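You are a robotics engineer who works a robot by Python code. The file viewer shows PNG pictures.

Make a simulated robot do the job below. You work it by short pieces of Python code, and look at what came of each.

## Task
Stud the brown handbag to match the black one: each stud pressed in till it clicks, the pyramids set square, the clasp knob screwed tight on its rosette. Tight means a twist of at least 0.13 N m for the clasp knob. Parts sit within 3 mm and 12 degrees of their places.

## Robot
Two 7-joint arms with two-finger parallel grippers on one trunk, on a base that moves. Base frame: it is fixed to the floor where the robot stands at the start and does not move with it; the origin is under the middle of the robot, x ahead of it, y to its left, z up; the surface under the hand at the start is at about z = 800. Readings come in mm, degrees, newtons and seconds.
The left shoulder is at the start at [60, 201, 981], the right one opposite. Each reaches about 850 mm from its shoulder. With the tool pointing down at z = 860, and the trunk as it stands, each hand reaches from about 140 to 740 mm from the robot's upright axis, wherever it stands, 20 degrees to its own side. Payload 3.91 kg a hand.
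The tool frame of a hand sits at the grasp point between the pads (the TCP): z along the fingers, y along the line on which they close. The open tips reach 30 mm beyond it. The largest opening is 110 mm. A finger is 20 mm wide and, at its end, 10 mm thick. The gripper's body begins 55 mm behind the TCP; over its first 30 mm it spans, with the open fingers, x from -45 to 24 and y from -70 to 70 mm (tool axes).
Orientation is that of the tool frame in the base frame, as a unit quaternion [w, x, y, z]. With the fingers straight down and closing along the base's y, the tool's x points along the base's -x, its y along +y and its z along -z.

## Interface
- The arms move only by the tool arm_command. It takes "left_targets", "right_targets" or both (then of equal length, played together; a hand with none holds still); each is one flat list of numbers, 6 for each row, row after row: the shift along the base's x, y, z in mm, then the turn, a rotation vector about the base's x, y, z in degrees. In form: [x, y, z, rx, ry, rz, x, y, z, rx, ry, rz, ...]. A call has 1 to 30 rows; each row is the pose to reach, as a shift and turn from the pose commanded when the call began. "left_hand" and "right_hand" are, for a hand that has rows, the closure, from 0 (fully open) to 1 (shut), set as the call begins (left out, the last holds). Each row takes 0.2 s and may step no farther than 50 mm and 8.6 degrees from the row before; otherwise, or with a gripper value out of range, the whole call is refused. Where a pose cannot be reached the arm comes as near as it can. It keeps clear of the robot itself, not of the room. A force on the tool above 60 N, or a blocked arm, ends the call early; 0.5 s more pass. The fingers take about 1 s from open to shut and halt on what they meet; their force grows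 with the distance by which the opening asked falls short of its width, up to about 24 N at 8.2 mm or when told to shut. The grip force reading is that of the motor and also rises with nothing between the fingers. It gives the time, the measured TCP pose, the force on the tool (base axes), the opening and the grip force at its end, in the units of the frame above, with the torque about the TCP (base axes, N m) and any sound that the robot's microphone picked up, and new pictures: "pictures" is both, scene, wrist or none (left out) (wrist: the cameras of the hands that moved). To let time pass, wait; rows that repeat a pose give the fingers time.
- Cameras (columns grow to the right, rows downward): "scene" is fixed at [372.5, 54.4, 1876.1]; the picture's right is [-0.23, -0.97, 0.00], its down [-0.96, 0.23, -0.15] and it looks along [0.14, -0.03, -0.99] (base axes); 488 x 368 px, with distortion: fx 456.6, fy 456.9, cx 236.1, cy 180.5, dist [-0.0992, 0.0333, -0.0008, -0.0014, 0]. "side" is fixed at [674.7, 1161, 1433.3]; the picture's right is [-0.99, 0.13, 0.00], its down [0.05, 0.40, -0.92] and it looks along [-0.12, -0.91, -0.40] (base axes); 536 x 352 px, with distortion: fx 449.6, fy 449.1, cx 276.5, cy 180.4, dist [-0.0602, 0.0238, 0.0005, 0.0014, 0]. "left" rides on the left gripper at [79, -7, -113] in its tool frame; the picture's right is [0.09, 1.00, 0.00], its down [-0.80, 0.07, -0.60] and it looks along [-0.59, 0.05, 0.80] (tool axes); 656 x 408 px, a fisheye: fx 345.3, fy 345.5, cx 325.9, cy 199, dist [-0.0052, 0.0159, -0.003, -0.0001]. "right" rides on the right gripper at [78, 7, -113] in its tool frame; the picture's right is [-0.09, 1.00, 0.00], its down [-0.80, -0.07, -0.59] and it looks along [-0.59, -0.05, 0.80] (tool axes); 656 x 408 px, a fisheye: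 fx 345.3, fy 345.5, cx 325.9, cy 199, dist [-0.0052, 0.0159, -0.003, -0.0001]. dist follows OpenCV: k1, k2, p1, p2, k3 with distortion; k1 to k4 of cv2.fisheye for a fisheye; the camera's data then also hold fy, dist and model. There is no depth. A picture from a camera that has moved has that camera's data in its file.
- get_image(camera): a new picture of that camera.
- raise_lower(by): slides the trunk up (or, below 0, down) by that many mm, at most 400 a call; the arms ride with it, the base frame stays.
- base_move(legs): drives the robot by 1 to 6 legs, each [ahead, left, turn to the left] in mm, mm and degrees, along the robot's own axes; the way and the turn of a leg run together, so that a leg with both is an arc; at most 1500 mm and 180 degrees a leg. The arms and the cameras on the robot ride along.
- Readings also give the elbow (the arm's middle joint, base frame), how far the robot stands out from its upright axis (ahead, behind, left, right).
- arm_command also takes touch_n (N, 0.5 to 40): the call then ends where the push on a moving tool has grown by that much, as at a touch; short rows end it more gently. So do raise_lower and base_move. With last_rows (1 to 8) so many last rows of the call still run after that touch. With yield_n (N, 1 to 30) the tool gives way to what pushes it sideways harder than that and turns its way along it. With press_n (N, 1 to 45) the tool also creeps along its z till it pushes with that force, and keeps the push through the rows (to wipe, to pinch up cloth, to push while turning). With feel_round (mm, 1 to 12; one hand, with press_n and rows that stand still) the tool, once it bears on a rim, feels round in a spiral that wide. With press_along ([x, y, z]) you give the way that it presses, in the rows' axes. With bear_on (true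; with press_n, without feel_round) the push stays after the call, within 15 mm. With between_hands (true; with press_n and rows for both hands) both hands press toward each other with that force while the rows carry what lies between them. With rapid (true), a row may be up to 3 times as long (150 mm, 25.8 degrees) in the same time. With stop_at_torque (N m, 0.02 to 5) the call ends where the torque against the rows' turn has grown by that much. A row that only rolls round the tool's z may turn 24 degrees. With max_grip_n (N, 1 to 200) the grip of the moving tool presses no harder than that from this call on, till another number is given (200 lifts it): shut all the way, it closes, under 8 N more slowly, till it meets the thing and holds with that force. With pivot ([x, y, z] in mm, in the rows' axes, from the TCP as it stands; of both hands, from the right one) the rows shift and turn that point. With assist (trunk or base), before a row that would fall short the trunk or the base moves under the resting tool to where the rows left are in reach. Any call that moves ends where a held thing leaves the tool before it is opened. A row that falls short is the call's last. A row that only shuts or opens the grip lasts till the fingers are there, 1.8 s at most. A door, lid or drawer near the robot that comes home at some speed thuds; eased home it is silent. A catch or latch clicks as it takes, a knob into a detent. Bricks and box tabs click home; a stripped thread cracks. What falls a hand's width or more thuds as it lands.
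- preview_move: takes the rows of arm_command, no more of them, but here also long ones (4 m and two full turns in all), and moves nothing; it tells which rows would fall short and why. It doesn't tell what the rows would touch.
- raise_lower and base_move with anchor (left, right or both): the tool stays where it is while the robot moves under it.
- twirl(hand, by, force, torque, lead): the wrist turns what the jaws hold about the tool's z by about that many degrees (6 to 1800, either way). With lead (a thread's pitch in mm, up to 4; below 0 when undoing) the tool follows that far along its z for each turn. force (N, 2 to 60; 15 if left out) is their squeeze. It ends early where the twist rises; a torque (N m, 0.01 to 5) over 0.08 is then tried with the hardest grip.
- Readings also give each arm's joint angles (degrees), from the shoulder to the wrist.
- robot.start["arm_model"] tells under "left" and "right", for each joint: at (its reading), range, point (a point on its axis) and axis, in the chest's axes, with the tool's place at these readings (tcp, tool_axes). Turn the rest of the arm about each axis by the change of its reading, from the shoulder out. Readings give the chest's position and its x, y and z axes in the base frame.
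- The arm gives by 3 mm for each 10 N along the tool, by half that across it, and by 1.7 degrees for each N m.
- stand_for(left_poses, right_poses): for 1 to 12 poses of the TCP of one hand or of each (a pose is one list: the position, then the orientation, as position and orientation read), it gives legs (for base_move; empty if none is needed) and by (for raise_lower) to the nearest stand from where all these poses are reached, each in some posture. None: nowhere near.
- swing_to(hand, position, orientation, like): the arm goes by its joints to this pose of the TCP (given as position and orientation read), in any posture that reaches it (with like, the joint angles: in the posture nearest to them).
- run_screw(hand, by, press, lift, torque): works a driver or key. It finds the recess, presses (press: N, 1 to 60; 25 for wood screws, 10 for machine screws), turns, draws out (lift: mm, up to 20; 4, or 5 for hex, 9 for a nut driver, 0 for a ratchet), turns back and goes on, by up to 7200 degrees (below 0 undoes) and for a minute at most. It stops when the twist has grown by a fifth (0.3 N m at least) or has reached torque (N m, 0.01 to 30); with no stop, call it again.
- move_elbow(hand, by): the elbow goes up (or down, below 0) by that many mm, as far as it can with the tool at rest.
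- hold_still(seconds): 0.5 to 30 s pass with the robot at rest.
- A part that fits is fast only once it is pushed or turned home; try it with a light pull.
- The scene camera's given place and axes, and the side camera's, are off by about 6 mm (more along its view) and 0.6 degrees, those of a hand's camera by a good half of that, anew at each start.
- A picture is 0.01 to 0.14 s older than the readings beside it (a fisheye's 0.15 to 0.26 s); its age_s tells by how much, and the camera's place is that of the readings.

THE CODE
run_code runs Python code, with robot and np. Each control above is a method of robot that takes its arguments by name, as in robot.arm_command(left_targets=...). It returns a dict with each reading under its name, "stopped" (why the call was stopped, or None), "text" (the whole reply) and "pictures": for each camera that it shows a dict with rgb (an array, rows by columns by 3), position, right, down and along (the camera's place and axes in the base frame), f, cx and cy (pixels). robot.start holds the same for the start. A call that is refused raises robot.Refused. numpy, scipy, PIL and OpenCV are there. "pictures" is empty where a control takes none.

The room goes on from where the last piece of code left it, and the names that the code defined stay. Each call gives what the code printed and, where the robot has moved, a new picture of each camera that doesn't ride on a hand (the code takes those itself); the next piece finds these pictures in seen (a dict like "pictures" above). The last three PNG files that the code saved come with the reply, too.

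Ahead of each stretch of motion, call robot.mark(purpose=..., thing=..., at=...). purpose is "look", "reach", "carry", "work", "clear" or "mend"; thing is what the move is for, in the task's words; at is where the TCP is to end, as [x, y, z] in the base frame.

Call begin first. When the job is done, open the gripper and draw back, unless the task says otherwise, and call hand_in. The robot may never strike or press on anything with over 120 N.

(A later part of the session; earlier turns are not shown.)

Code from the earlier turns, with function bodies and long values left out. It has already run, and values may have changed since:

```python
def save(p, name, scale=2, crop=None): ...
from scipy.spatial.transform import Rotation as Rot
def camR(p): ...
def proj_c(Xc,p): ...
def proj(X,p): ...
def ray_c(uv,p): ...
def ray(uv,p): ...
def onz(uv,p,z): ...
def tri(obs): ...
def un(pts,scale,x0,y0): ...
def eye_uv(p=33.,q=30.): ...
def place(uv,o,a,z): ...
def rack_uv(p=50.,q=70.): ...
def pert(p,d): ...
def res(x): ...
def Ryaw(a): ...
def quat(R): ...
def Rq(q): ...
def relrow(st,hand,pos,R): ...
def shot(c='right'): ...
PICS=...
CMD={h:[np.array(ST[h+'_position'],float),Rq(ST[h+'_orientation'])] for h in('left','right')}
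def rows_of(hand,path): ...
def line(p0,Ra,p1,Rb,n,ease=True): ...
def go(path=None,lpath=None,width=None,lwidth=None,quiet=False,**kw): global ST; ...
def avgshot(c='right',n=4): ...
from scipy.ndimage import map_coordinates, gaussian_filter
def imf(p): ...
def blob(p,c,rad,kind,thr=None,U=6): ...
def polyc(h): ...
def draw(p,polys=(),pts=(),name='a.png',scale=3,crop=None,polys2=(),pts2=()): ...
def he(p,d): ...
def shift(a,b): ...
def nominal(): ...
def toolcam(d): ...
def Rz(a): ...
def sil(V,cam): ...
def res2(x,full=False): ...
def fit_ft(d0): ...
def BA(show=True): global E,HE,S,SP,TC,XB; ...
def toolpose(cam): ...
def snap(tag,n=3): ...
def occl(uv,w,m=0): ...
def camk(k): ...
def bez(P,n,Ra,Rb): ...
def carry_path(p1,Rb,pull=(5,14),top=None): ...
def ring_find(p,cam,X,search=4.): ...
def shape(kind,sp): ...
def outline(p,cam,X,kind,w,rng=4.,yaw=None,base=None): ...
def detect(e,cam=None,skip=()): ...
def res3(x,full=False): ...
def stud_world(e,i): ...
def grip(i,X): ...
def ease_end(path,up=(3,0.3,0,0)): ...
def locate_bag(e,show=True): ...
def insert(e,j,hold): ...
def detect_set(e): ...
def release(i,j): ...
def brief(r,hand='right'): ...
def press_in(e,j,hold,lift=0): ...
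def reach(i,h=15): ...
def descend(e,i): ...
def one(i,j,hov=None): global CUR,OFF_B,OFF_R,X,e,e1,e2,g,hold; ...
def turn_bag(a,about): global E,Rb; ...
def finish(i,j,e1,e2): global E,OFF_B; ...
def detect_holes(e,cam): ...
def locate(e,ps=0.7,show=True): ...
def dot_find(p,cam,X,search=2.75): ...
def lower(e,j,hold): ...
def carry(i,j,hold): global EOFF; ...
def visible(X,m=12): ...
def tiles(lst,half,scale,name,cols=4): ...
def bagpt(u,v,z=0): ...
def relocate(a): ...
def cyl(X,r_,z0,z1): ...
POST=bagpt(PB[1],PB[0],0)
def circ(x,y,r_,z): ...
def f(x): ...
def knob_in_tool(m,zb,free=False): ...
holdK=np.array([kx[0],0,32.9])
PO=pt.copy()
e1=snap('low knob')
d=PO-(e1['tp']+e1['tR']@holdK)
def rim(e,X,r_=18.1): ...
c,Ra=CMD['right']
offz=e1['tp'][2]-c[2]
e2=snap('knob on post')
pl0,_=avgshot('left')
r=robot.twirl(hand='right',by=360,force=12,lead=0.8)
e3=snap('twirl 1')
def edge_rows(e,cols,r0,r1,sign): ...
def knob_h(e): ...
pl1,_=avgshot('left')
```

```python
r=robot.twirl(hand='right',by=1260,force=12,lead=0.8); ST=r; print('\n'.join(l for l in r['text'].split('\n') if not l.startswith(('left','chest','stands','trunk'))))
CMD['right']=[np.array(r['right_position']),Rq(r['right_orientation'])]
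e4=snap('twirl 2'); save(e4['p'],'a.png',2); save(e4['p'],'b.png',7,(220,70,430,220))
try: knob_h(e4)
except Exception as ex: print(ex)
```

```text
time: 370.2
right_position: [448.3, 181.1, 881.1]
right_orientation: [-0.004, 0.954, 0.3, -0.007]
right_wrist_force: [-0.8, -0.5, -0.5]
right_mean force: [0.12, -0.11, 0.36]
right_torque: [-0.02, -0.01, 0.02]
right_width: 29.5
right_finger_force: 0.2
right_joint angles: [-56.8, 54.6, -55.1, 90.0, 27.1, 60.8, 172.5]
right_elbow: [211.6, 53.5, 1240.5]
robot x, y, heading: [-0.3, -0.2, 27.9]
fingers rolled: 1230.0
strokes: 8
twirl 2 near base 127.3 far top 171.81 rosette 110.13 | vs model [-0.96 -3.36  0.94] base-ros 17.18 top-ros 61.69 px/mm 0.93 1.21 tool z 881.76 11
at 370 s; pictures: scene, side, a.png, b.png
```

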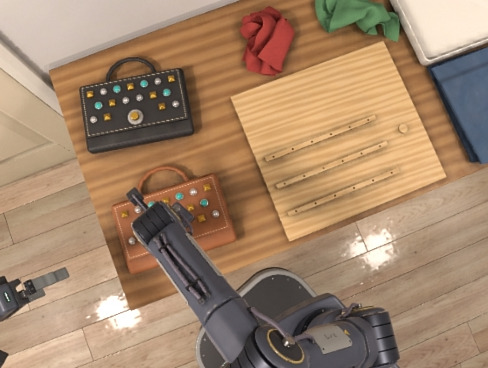

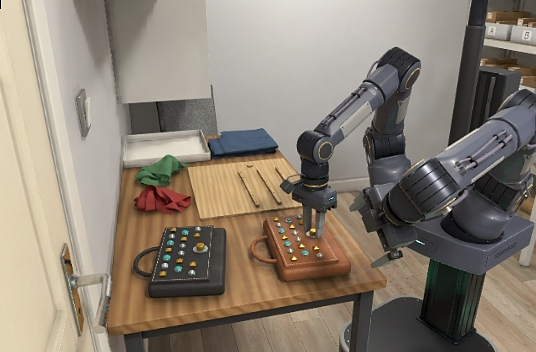

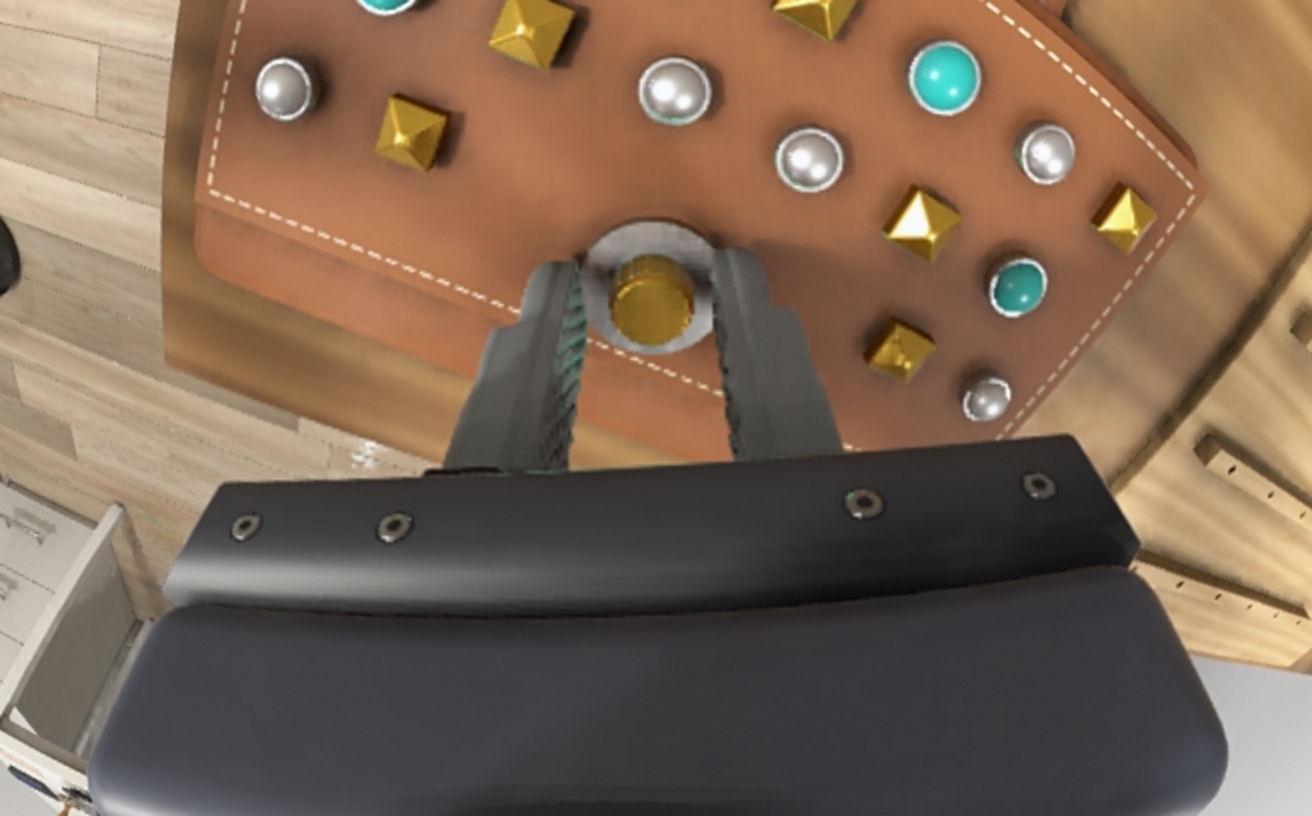

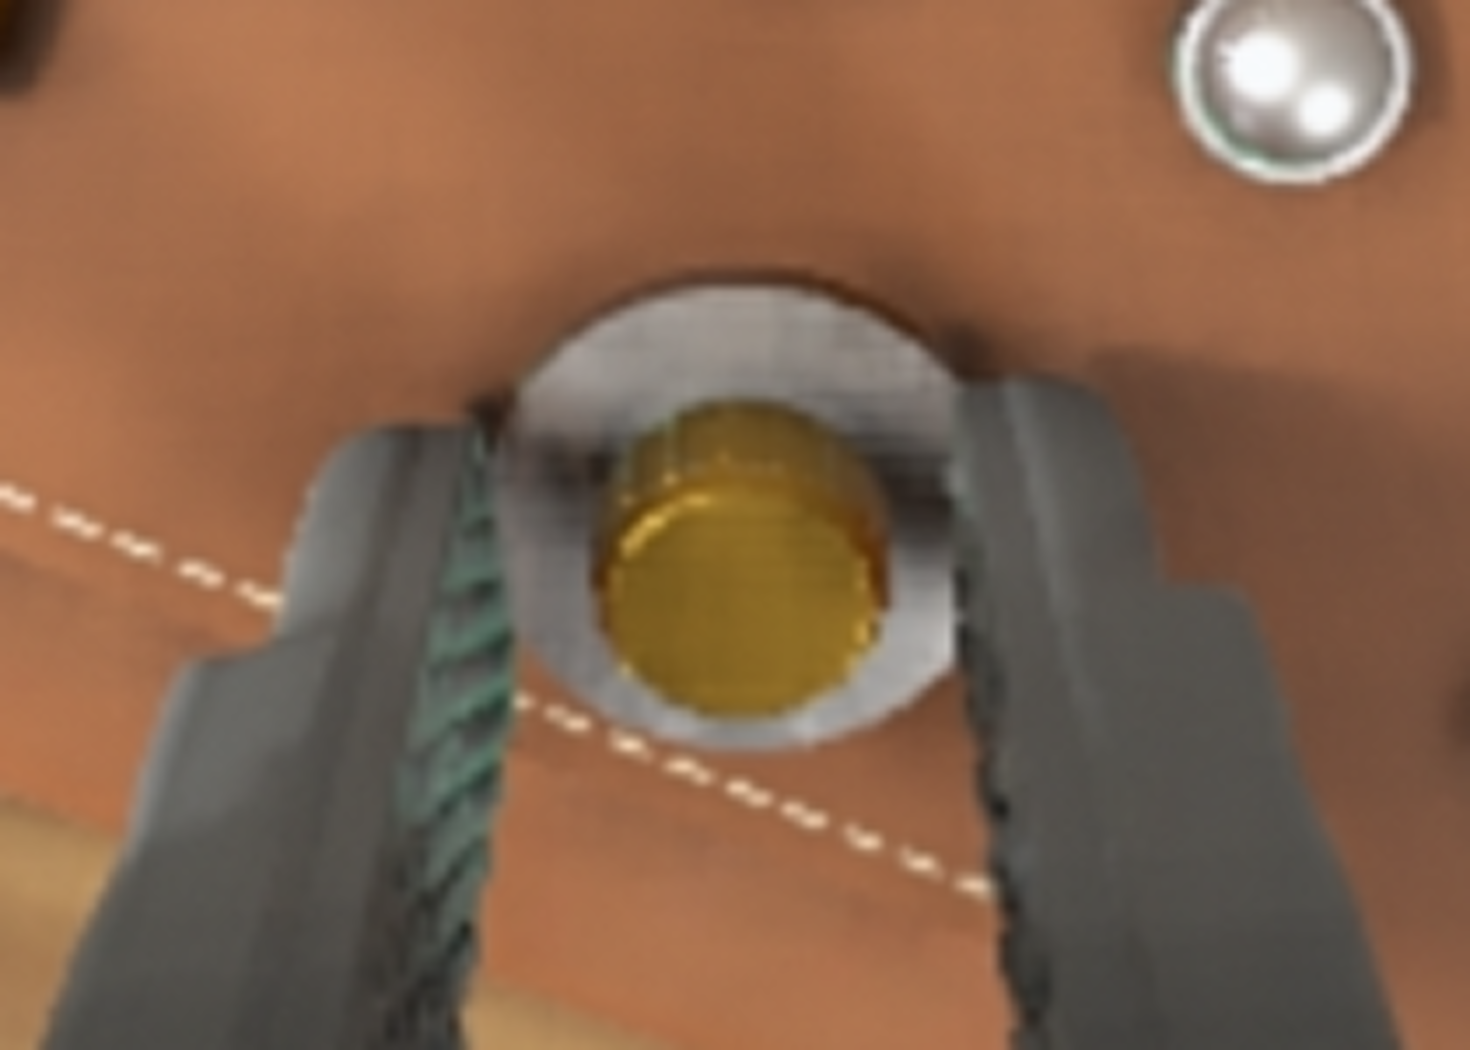

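```python
print(r['text']); print(r['stopped'], [k for k in r if not k.startswith(('left','right'))])
Rn=Rq(r['right_orientation']); print(np.degrees(Rot.from_matrix(Rn@Ryaw(0).T).as_rotvec()), Rn[:,2])
print('post - tool',PO-e4['tp'], 'tool - reading', e4['tp']-e4['pos'])
print(np.degrees(Rot.from_matrix(e4['tR']@toolpose(he(e4['p'],HE))[1].T).as_rotvec()))
pl2,_=avgshot('left'); save(np.hstack([pl1['rgb'][10:70,205:285],pl2['rgb'][10:70,205:285]]),'a.png',10)
sd,_=avgshot('side'); save(sd,'b.png',8,(160,200,350,290))
```

```text
time: 370.2
left_position: [394.3, 440.7, 1000.3]
left_orientation: [0.046, -0.123, 0.925, -0.357]
left_wrist_force: [0.0, -0.1, 0.2]
left_mean force: [-0.01, 0.04, -0.15]
left_torque: [0.0, 0.02, -0.02]
left_width: 110.2
left_finger_force: 0.1
left_joint angles: [9.0, 40.6, 3.2, 58.0, 17.8, 92.9, -18.4]
left_elbow: [94.0, 412.2, 1209.7]
right_position: [448.3, 181.1, 881.1]
right_orientation: [-0.004, 0.954, 0.3, -0.007]
right_wrist_force: [-0.8, -0.5, -0.5]
right_mean force: [0.12, -0.11, 0.36]
right_torque: [-0.02, -0.01, 0.02]
right_width: 29.5
right_finger_force: 0.2
right_joint angles: [-56.8, 54.6, -55.1, 90.0, 27.1, 60.8, 172.5]
right_elbow: [211.6, 53.5, 1240.5]
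trunk travel left (down, up): [-423.0, 167.0]
robot x, y, heading: [-0.3, -0.2, 27.9]
stands out: [634.0, 287.0, 392.0, 296.0]
chest position: [0.8, 2.2, 978.5]
chest axes: [[0.8835, 0.4684, -0.0023], [-0.4684, 0.8835, -0.0009], [0.0016, 0.0019, 1.0]]
fingers rolled: 1230.0
strokes: 8
None ['stopped', 'text', 'time', 'trunk travel left (down, up)', 'robot x, y, heading', 'stands out', 'chest position', 'chest axes', 'fingers rolled', 'strokes', 'pictures']
[  -1.06    0.61 -145.08] [-0.02  0.   -1.  ]
post - tool [ -0.57  -1.   -27.02] tool - reading [2.46 1.29 0.66]
[-0.01 -0.    0.42]
at 370 s; pictures: a.png, b.png
```

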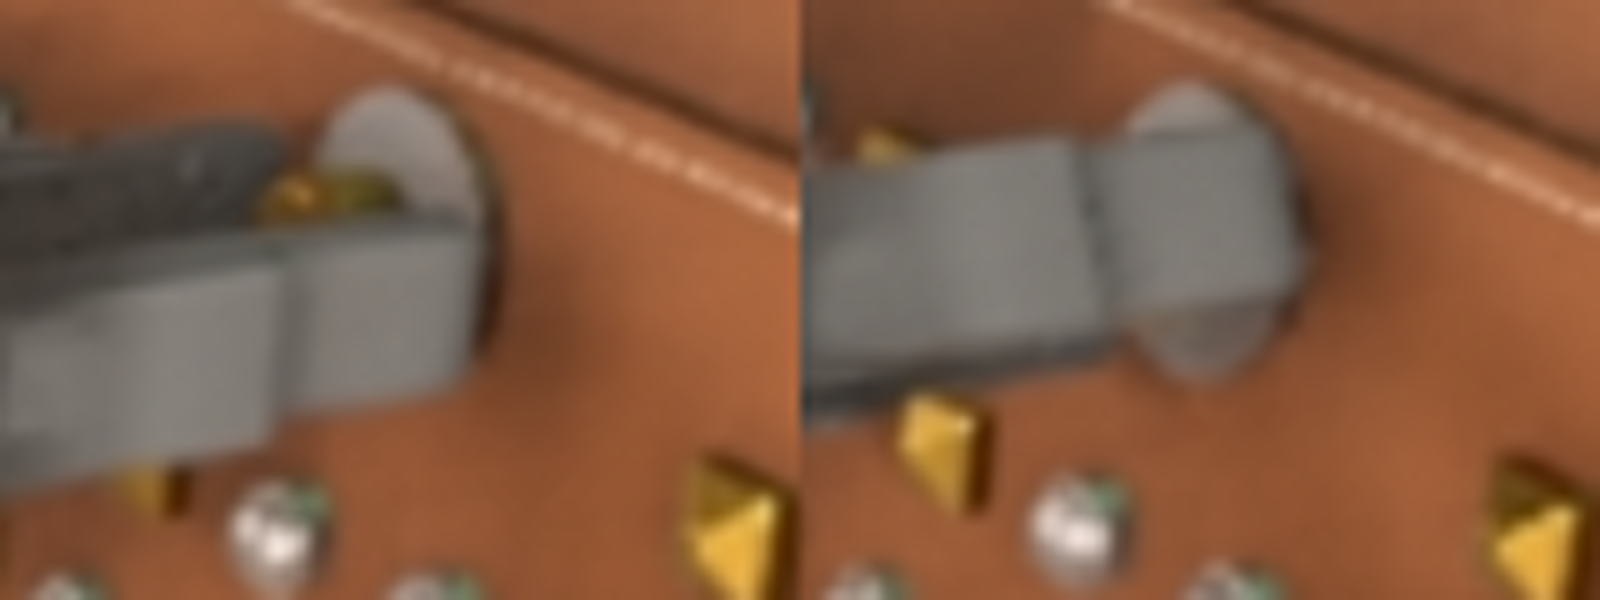

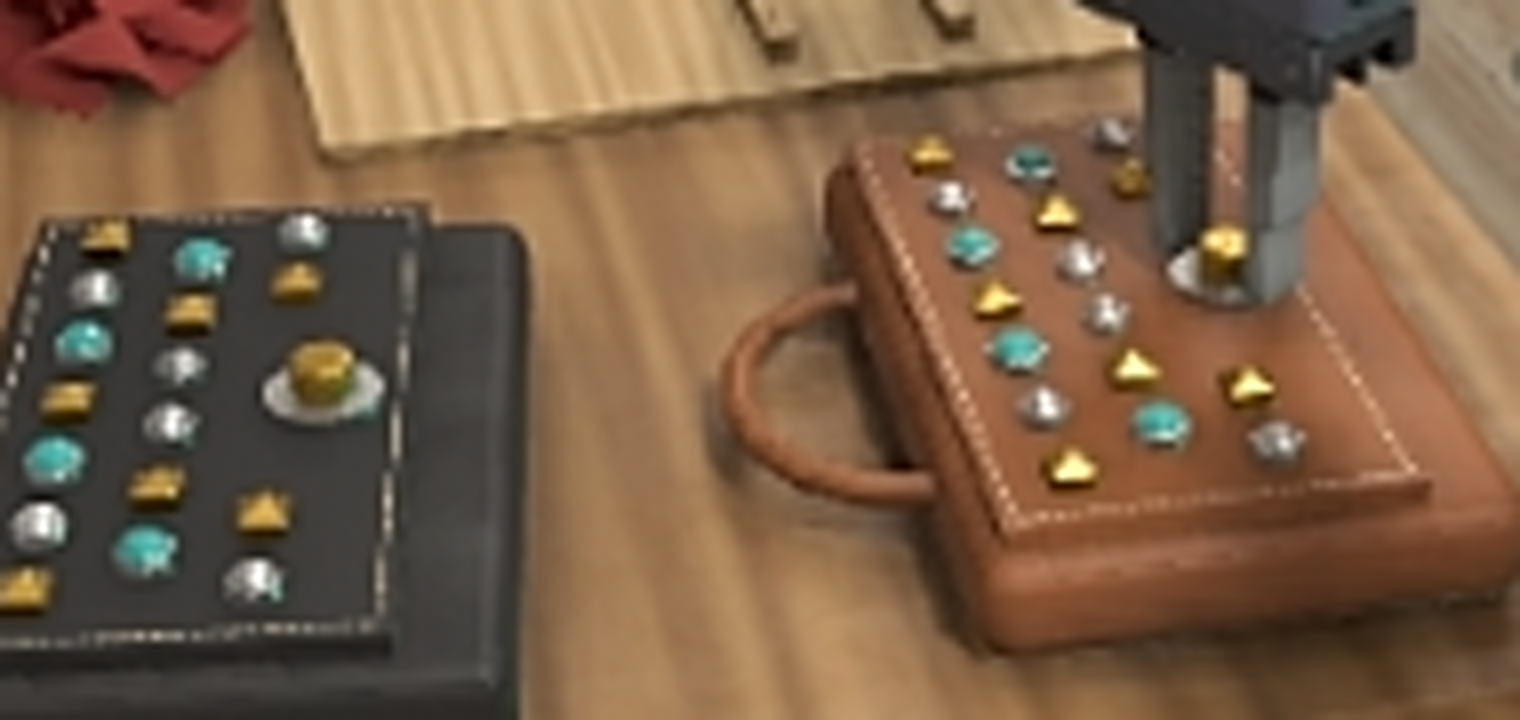

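```python
rows=[]
for a in np.linspace(0,200,10)[1:]: rows+=[0,0,0,0,0,float(a)]
rows+=[0,0,0,0,0,200.]*2
print(robot.preview_move(right_targets=rows)['text'])
robot.mark(purpose='work',thing='clasp knob',at=list(map(float,POST+[0,0,37])))
r=robot.arm_command(right_targets=rows); ST=r; print('\n'.join(l for l in r['text'].split('\n') if not l.startswith(('left','chest','stands','trunk'))))
CMD['right']=[np.array(r['right_position']),Rq(r['right_orientation'])]
e5=snap('back'); knob_h(e5); print('post in tool',e5['tR'].T@(PO-e5['tp']),'axis',e5['tR'][:,2],CMD['right'][1][:,2])
save(e5['p'],'b.png',12,(280,110,370,190)); save(e5['p'],'a.png',2)
```

```text
every row is in reach
time: 372.6
right_position: [449.7, 182.3, 881.3]
right_orientation: [0.007, -0.461, 0.888, -0.006]
right_wrist_force: [0.2, -0.3, 0.0]
right_mean force: [0.36, 0.1, -0.22]
right_torque: [-0.03, 0.02, -0.01]
right_width: 29.5
right_finger_force: 0.1
right_joint angles: [-29.9, 41.2, -9.4, 90.7, -15.9, 56.7, 5.0]
right_elbow: [310.3, -43.0, 1258.3]
right joints allow a turn about the tool's z of: [220.0, -200.0]
robot x, y, heading: [-0.3, -0.2, 27.9]
back near base 121.02 far top 166.72 rosette 102.26 | vs model [-2.2  -3.44 -1.81] base-ros 18.75 top-ros 64.46 px/mm 0.9 1.18 tool z 882.55 6
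post in tool [ 1.35  0.77 27.79] axis [ 0.02 -0.   -1.  ] [ 0.02 -0.   -1.  ]
at 373 s; pictures: scene, side, b.png, a.png
```

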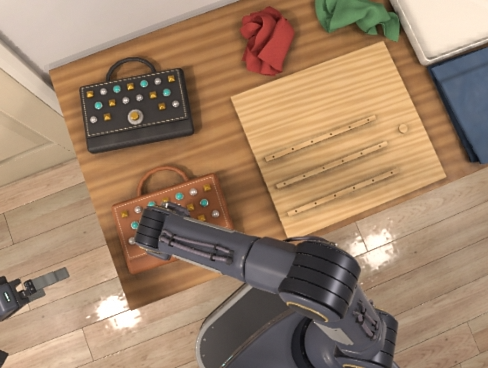

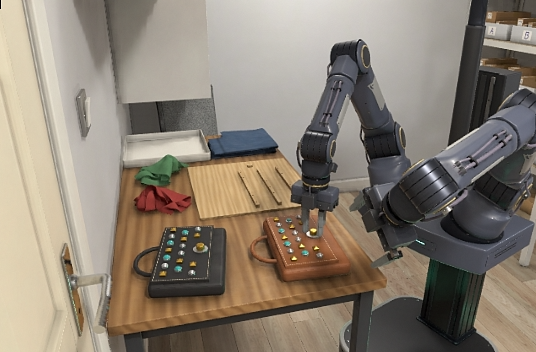

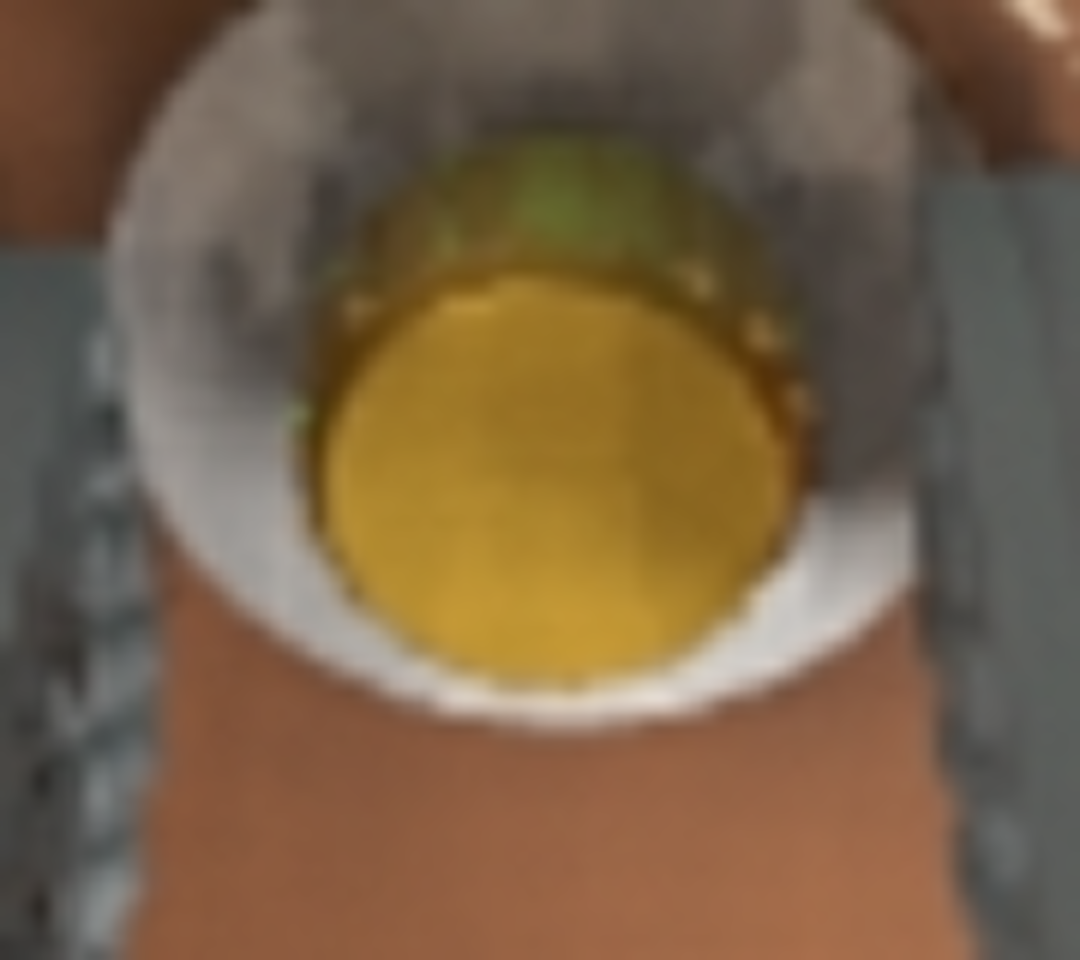

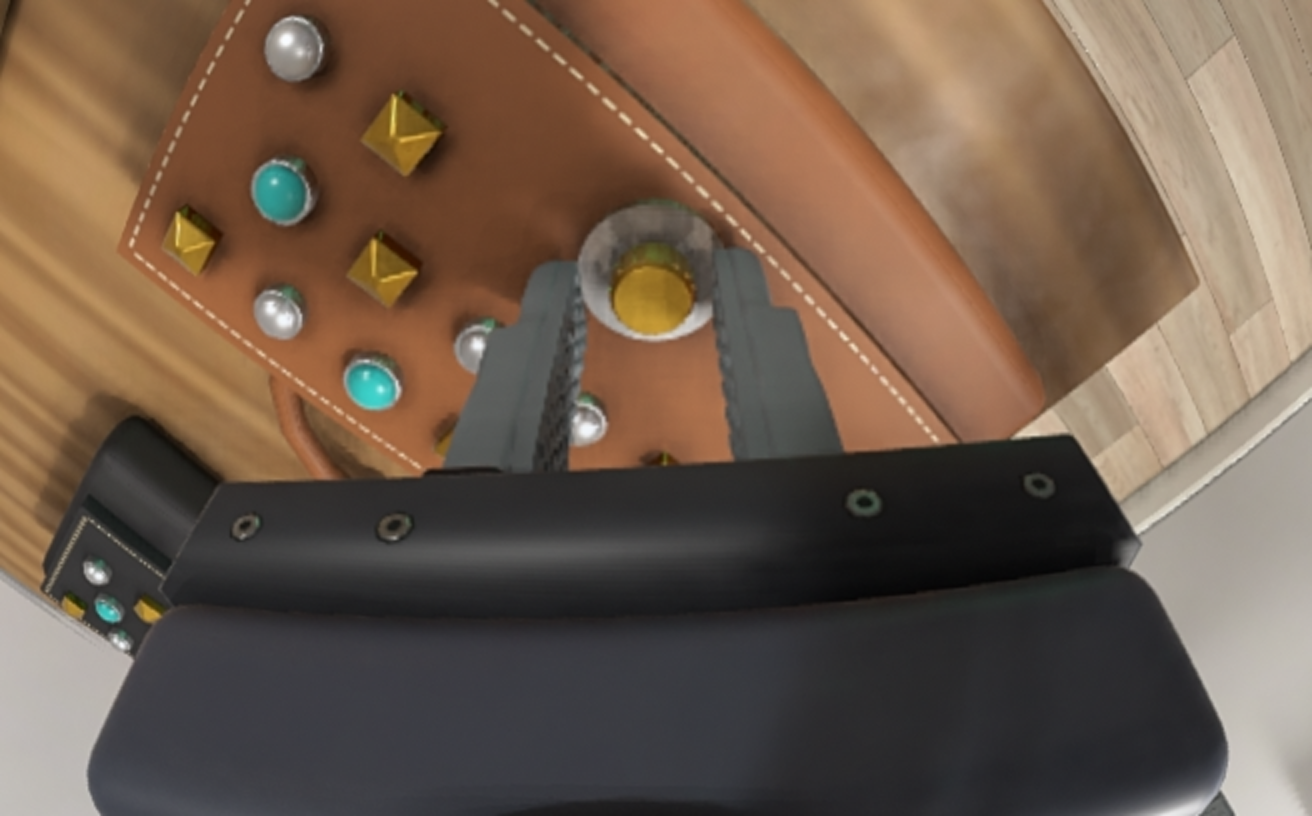

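```python
yaw=np.degrees(np.arctan2(-CMD['right'][1][0,1],CMD['right'][1][1,1])); print(yaw)
d=np.array([PO[0],PO[1],POST[2]+36.8])-e5['tp']; print(d)
c=CMD['right'][0]+d
r=go([(c,Ryaw(yaw)),(c,Ryaw(yaw))]); r=go([tuple(CMD['right'])],width=0); print(r['right_torque'])
e6=snap('regripped'); knob_h(e6); print('post in tool',e6['tR'].T@(PO-e6['tp']),'axis',e6['tR'][:,2])
def yaw_of(r): R=Rq(r['right_orientation']); return np.degrees(np.arctan2(-R[0,1],R[1,1]))
rows=[]
for a in np.arange(1,31)*6.: rows+=[0,0,-0.8*a/360,0,0,-float(a)]
y0=yaw_of(r)
r=robot.arm_command(right_targets=rows,stop_at_torque=0.07); ST=r; print('\n'.join(l for l in r['text'].split('\n') if not l.startswith(('left','chest','stands','trunk')))); print('turned',y0-yaw_of(r))
CMD['right']=[np.array(r['right_position']),Rq(r['right_orientation'])]
e7=snap('stroke'); save(e7['p'],'a.png',2)
```

```text
54.86826186068073
[-0.92 -0.72 -1.21]
t 373.0 pos-cmd [ 0.52  0.72 -0.89] F [0.1, -0.2, -0.5] w 29.5 g 0.0 []
t 373.8 pos-cmd [-0.78 -0.08 -1.59] F [0.5, 1.7, -0.5] w 17.7 g 23.7 []
[0.03, -0.01, 0.01]
regripped near base 125.41 far top 170.85 rosette 105.06 | vs model [-0.79 -2.87 -1.75] base-ros 20.35 top-ros 65.79 px/mm 0.91 1.2 tool z 880.16 6
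post in tool [ 0.98 -0.01 25.41] axis [-0. -0. -1.]
time: 374.6
right_position: [448.1, 181.8, 878.3]
right_orientation: [-0.002, -0.453, 0.891, -0.001]
right_wrist_force: [-0.9, -0.3, -0.7]
right_torque: [0.01, 0.05, 0.04]
right_width: 17.4
right_finger_force: 23.3
right_joint angles: [-29.4, 41.4, -9.1, 90.6, -15.0, 57.0, 5.2]
right_elbow: [309.8, -41.8, 1253.9]
right joints allow a turn about the tool's z of: [220.0, -200.0]
robot x, y, heading: [-0.3, -0.2, 27.9]
stopped in row 2 (right hand): the torque grew by the amount asked; the commanded pose is now the measured one
turned 1.0253624448772314
at 375 s; pictures: scene, side, a.png
```

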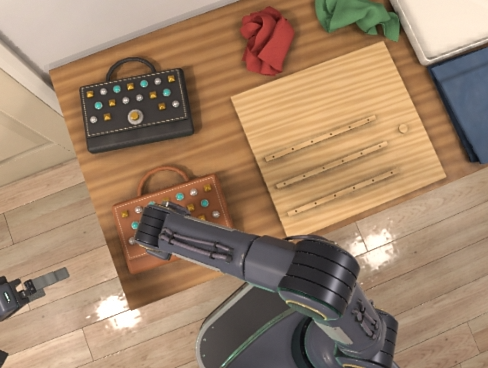

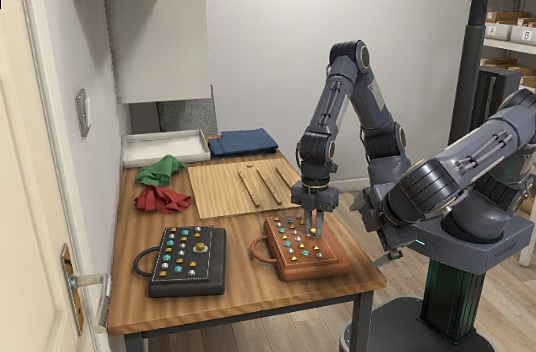

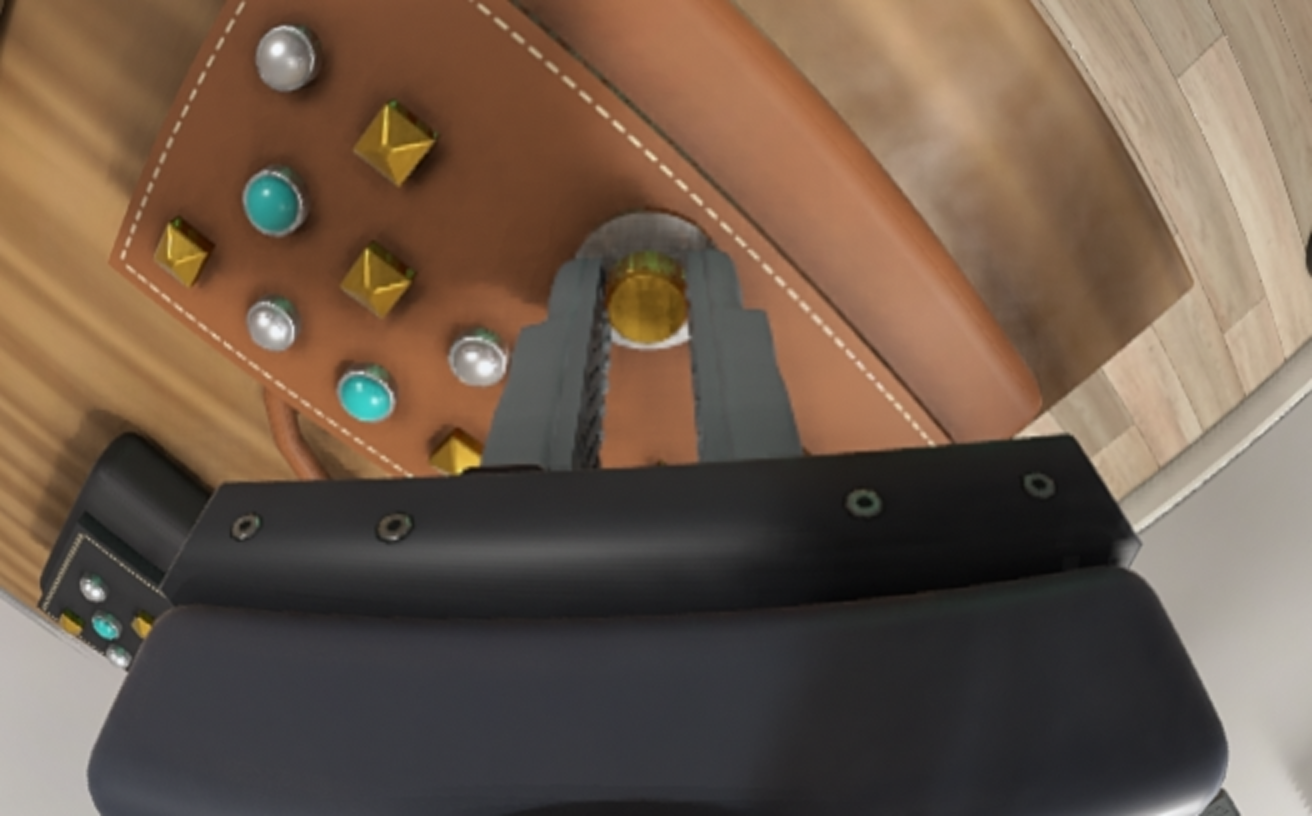

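```python
def bag_yaw(e):
    detect(e); locate_bag(e,False); detect_set(e); locate_bag(e,False)
    return -np.degrees(Rot.from_matrix(e['tR']@toolpose(he(e['p'],HE))[1].T).as_rotvec())[2]
def step(a,n=2,hold=2):
    global ST
    rows=[]
    for t in list(np.linspace(0,a,n+1)[1:])+[a]*hold: rows+=[0,0,0,0,0,-float(t)]
    r=robot.arm_command(right_targets=rows); ST=r; CMD['right']=[np.array(r['right_position']),Rq(r['right_orientation'])]
    e=snap('tighten',2); extra=[l for l in r['text'].split('\n') if 'heard' in l or 'stop' in l or 'mean' in l and 'right' in l]
    print('t',r['time'],'yaw',round(yaw_of(r),2),'j7',r['right_joint angles'][6],'T',r['right_torque'],'w',r['right_width'],'bag yaw',round(bag_yaw(e),2),'z',e['tp'][2].round(1),extra); return r
print('bag yaw',bag_yaw(e6),bag_yaw(e7), yaw_of(r))
r=step(1.5)
```

```text
bag yaw -0.5967115447252327 -0.29726256098828413 53.89915782466082
t 375.4 yaw 52.72 j7 6.3 T [0.05, 0.04, 0.14] w 17.4 bag yaw -0.51 z 880.8 ['right_mean force: [-1.22, -0.24, 0.01]']
at 375 s; pictures: scene, side
```

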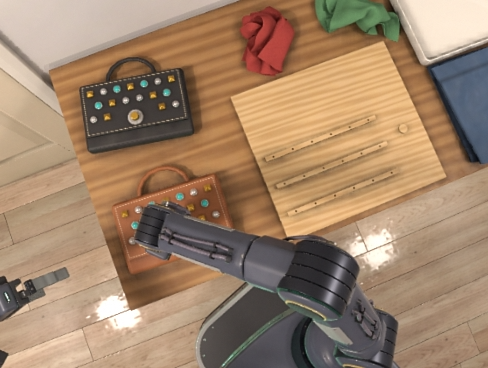

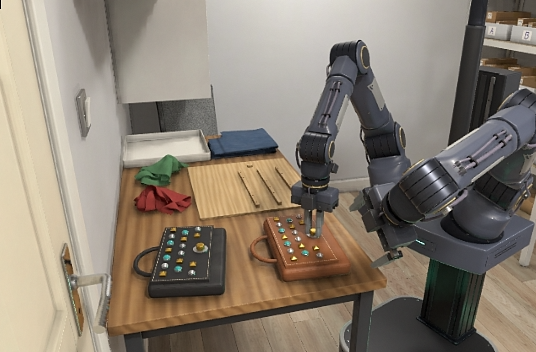

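```python
r=step(1.2)
```

```text
t 376.4 yaw 51.34 j7 7.4 T [-0.11, -0.07, 0.15] w 17.4 bag yaw -0.53 z 880.4 ['right_mean force: [-0.48, 0.01, -0.25]']
at 376 s; pictures: scene, side
```

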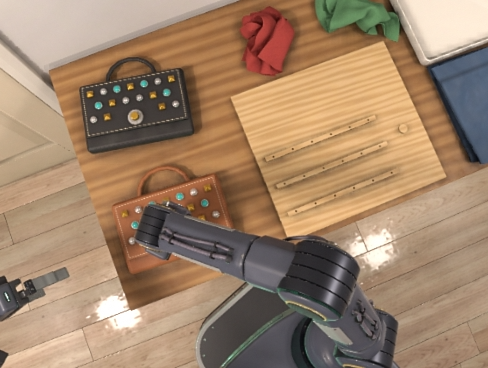

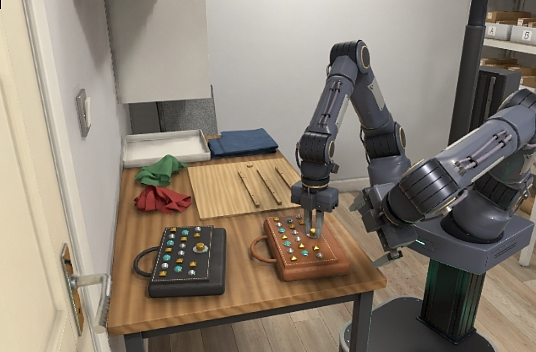

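```python
ea=PICS[-1]
r=step(6,n=4)
eb=PICS[-1]
save(np.hstack([a['p']['rgb'][115:185,295:355] for a in(e7,ea,eb)]),'a.png',9)
```

```text
t 377.6 yaw 45.28 j7 12.8 T [-0.02, 0.02, 0.21] w 17.5 bag yaw -0.0 z 879.8 ['right_mean force: [1.64, -0.81, 1.85]']
at 378 s; pictures: scene, side, a.png
```

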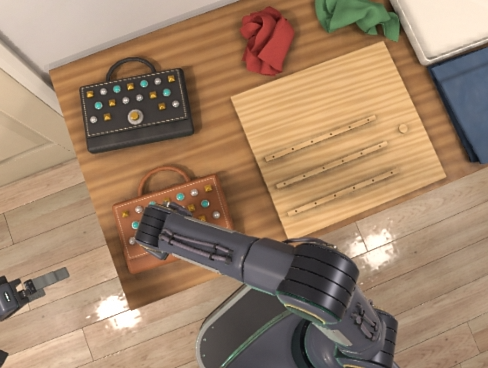

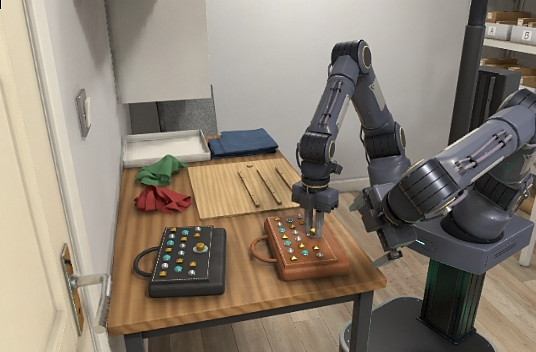

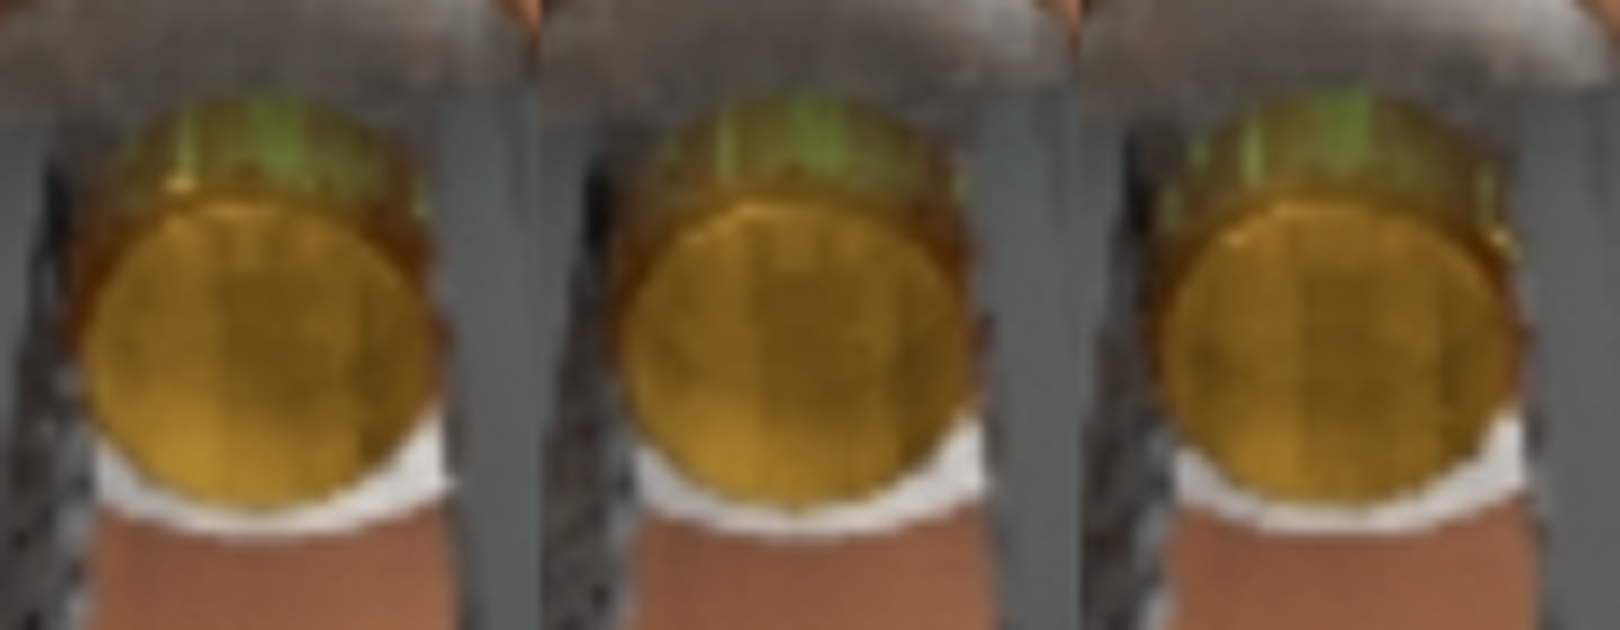

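```python
r=robot.hold_still(seconds=0.5); print(r['right_torque'],[l for l in r['text'].split('\n') if 'heard' in l])
assert r['right_torque'][2]>0.14
robot.mark(purpose='clear',thing='clasp knob',at=[400,-60,1020])
r=go([tuple(CMD['right'])],width=36); print(r['right_torque'])
p0,Ra=CMD['right']; a=p0+[0,0,14]; tgt=np.array([400,-60,1020.])
path=[(a,Ra)]+bez([a,a+[0,0,90],[tgt[0]+10,tgt[1]+90,tgt[2]],tgt],10,Ra,Ryaw(10))
r=go(path+[path[-1]],width=None)
ef=snap('final'); pl,_=avgshot('left'); sc,_=avgshot('scene',6); sd,_=avgshot('side',6)
save(sc,'a.png',6,(70,50,250,285)); save(sd,'b.png',8,(125,200,360,305)); save(pl,'c.png',5,(170,0,380,260))
```

```text
[-0.03, -0.06, 0.16] []
t 378.9 pos-cmd [ 0.2  0.1 -1.1] F [0.0, -0.5, 0.9] w 35.7 g 0.0 []
[-0.02, 0.03, 0.01]
t 381.9 pos-cmd [-0.6 -1.2 -0.3] F [-0.7, 0.7, -0.6] w 35.7 g 0.0 []
at 382 s; pictures: scene, side, a.png, b.png, c.png
```

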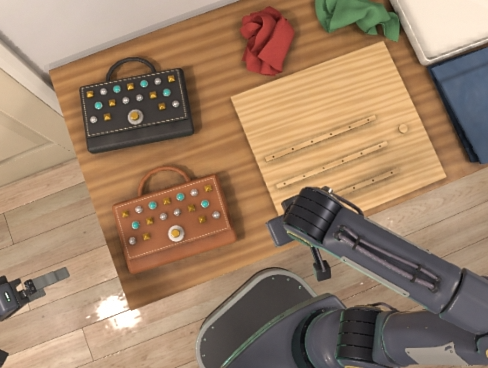

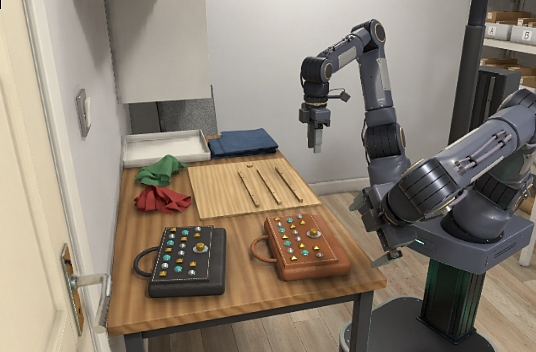

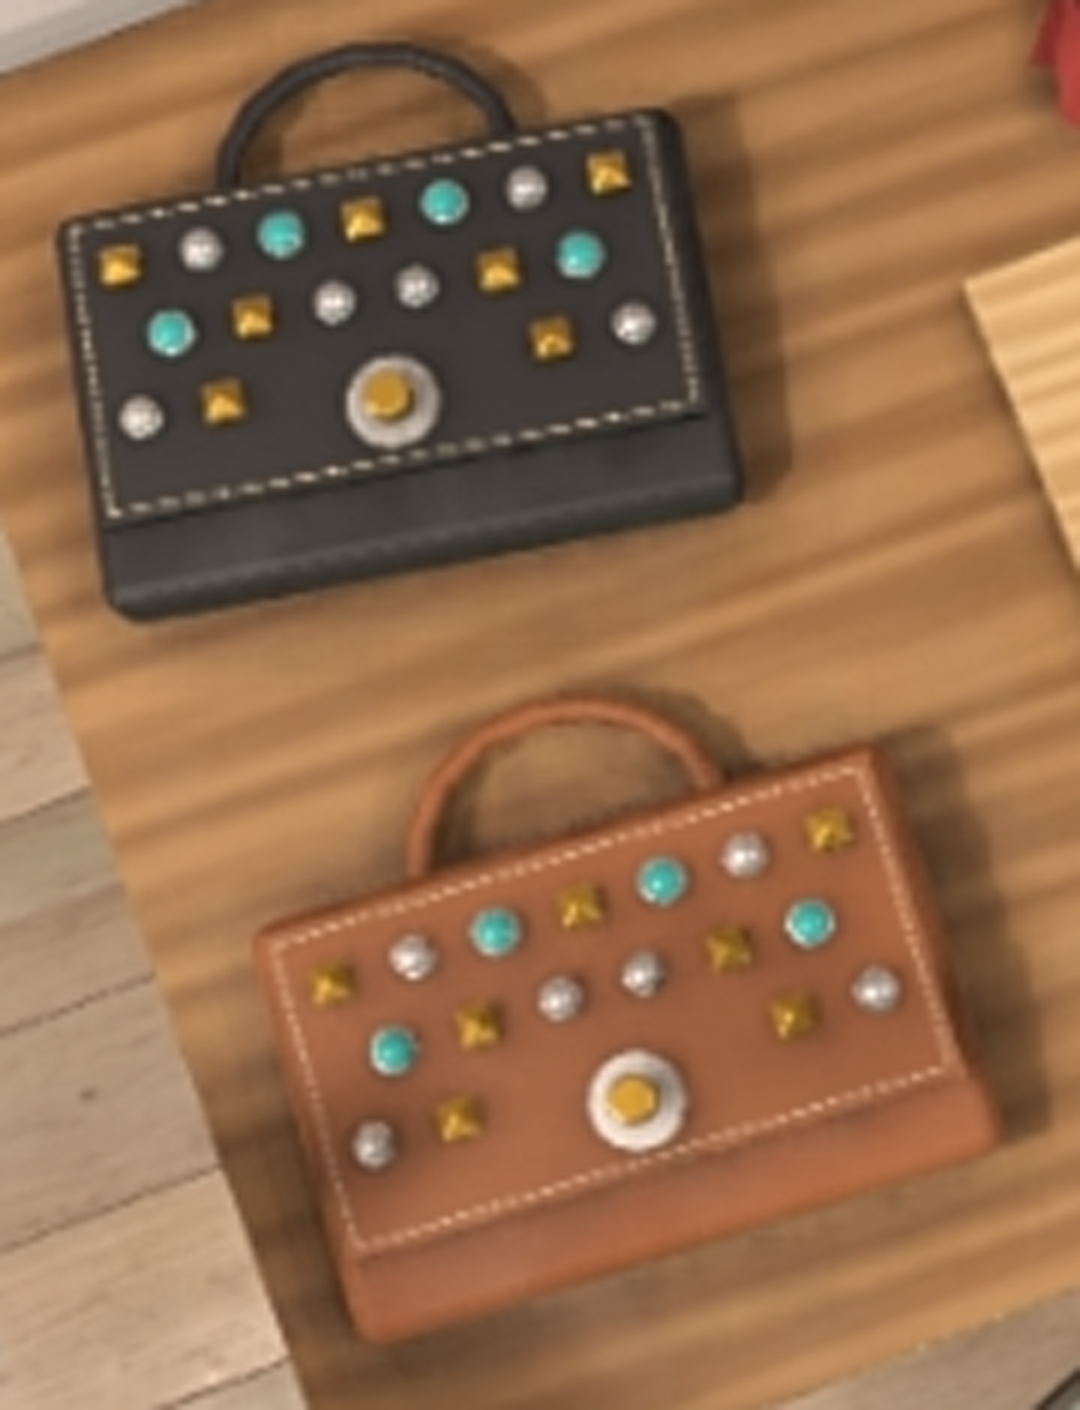

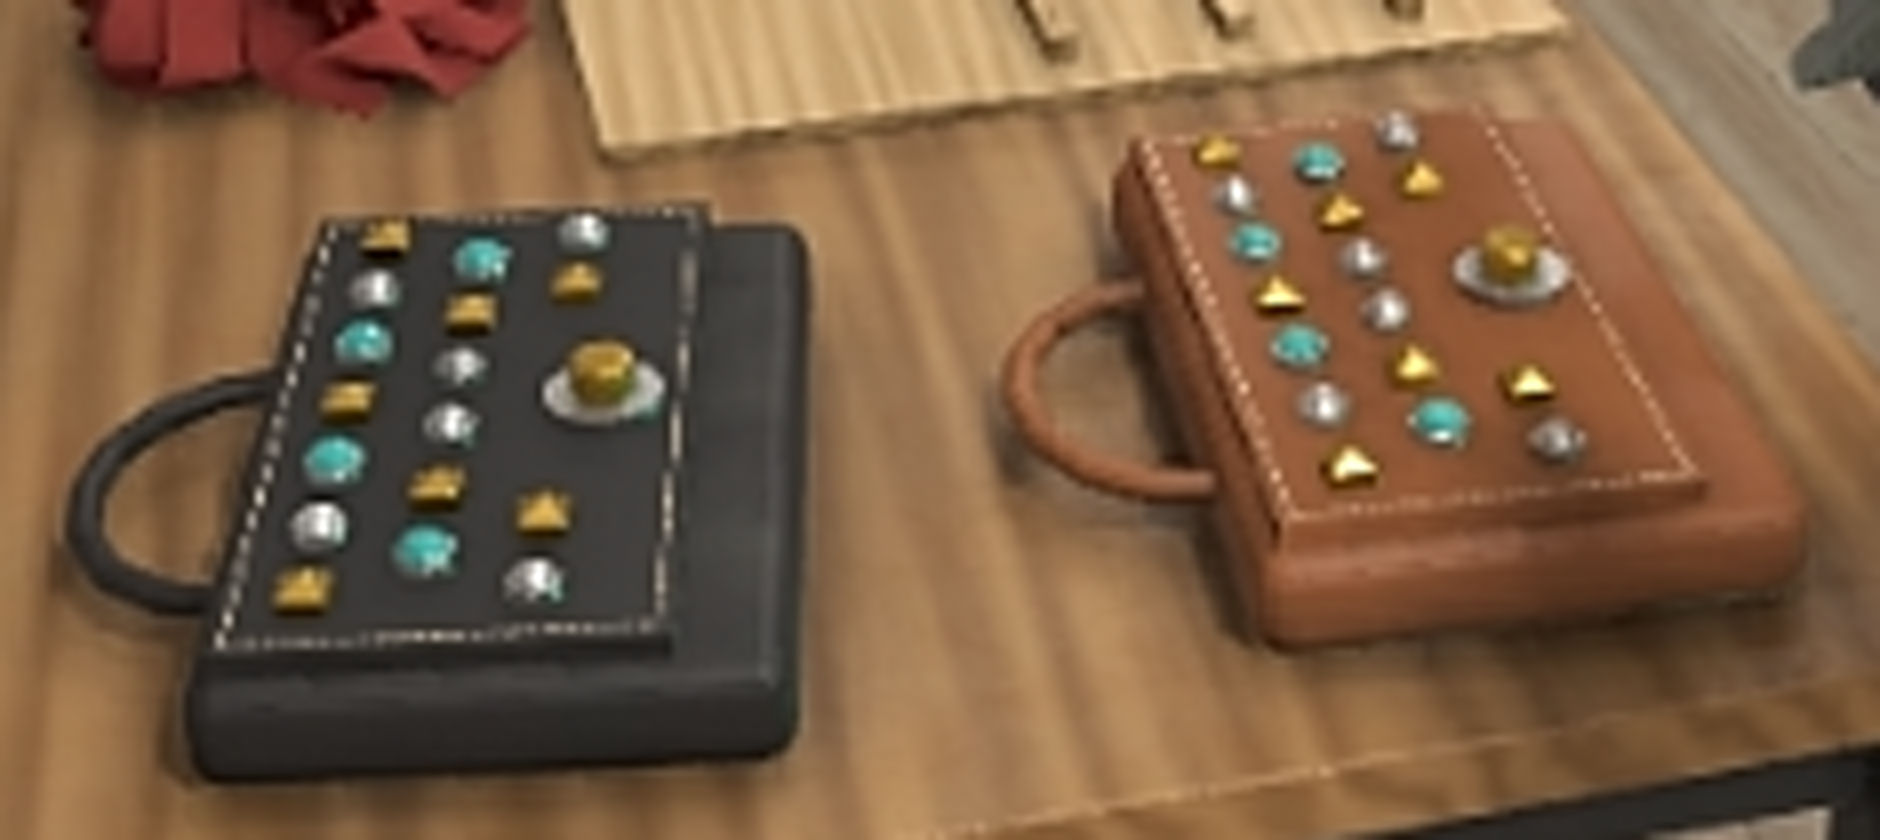

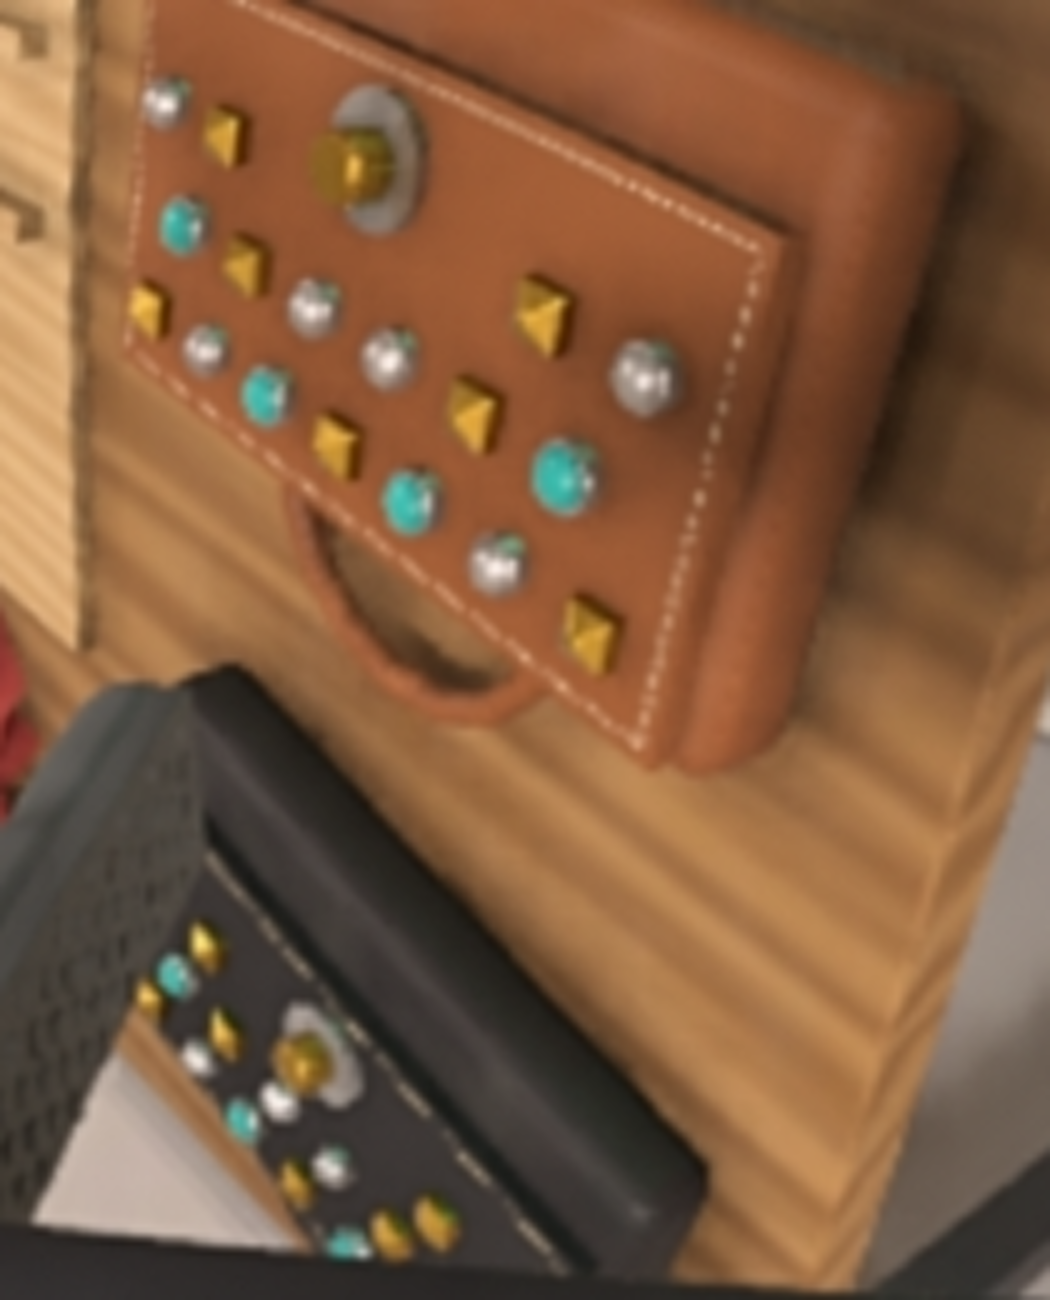

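Request:
hand_in()

```text
Handed in.
```

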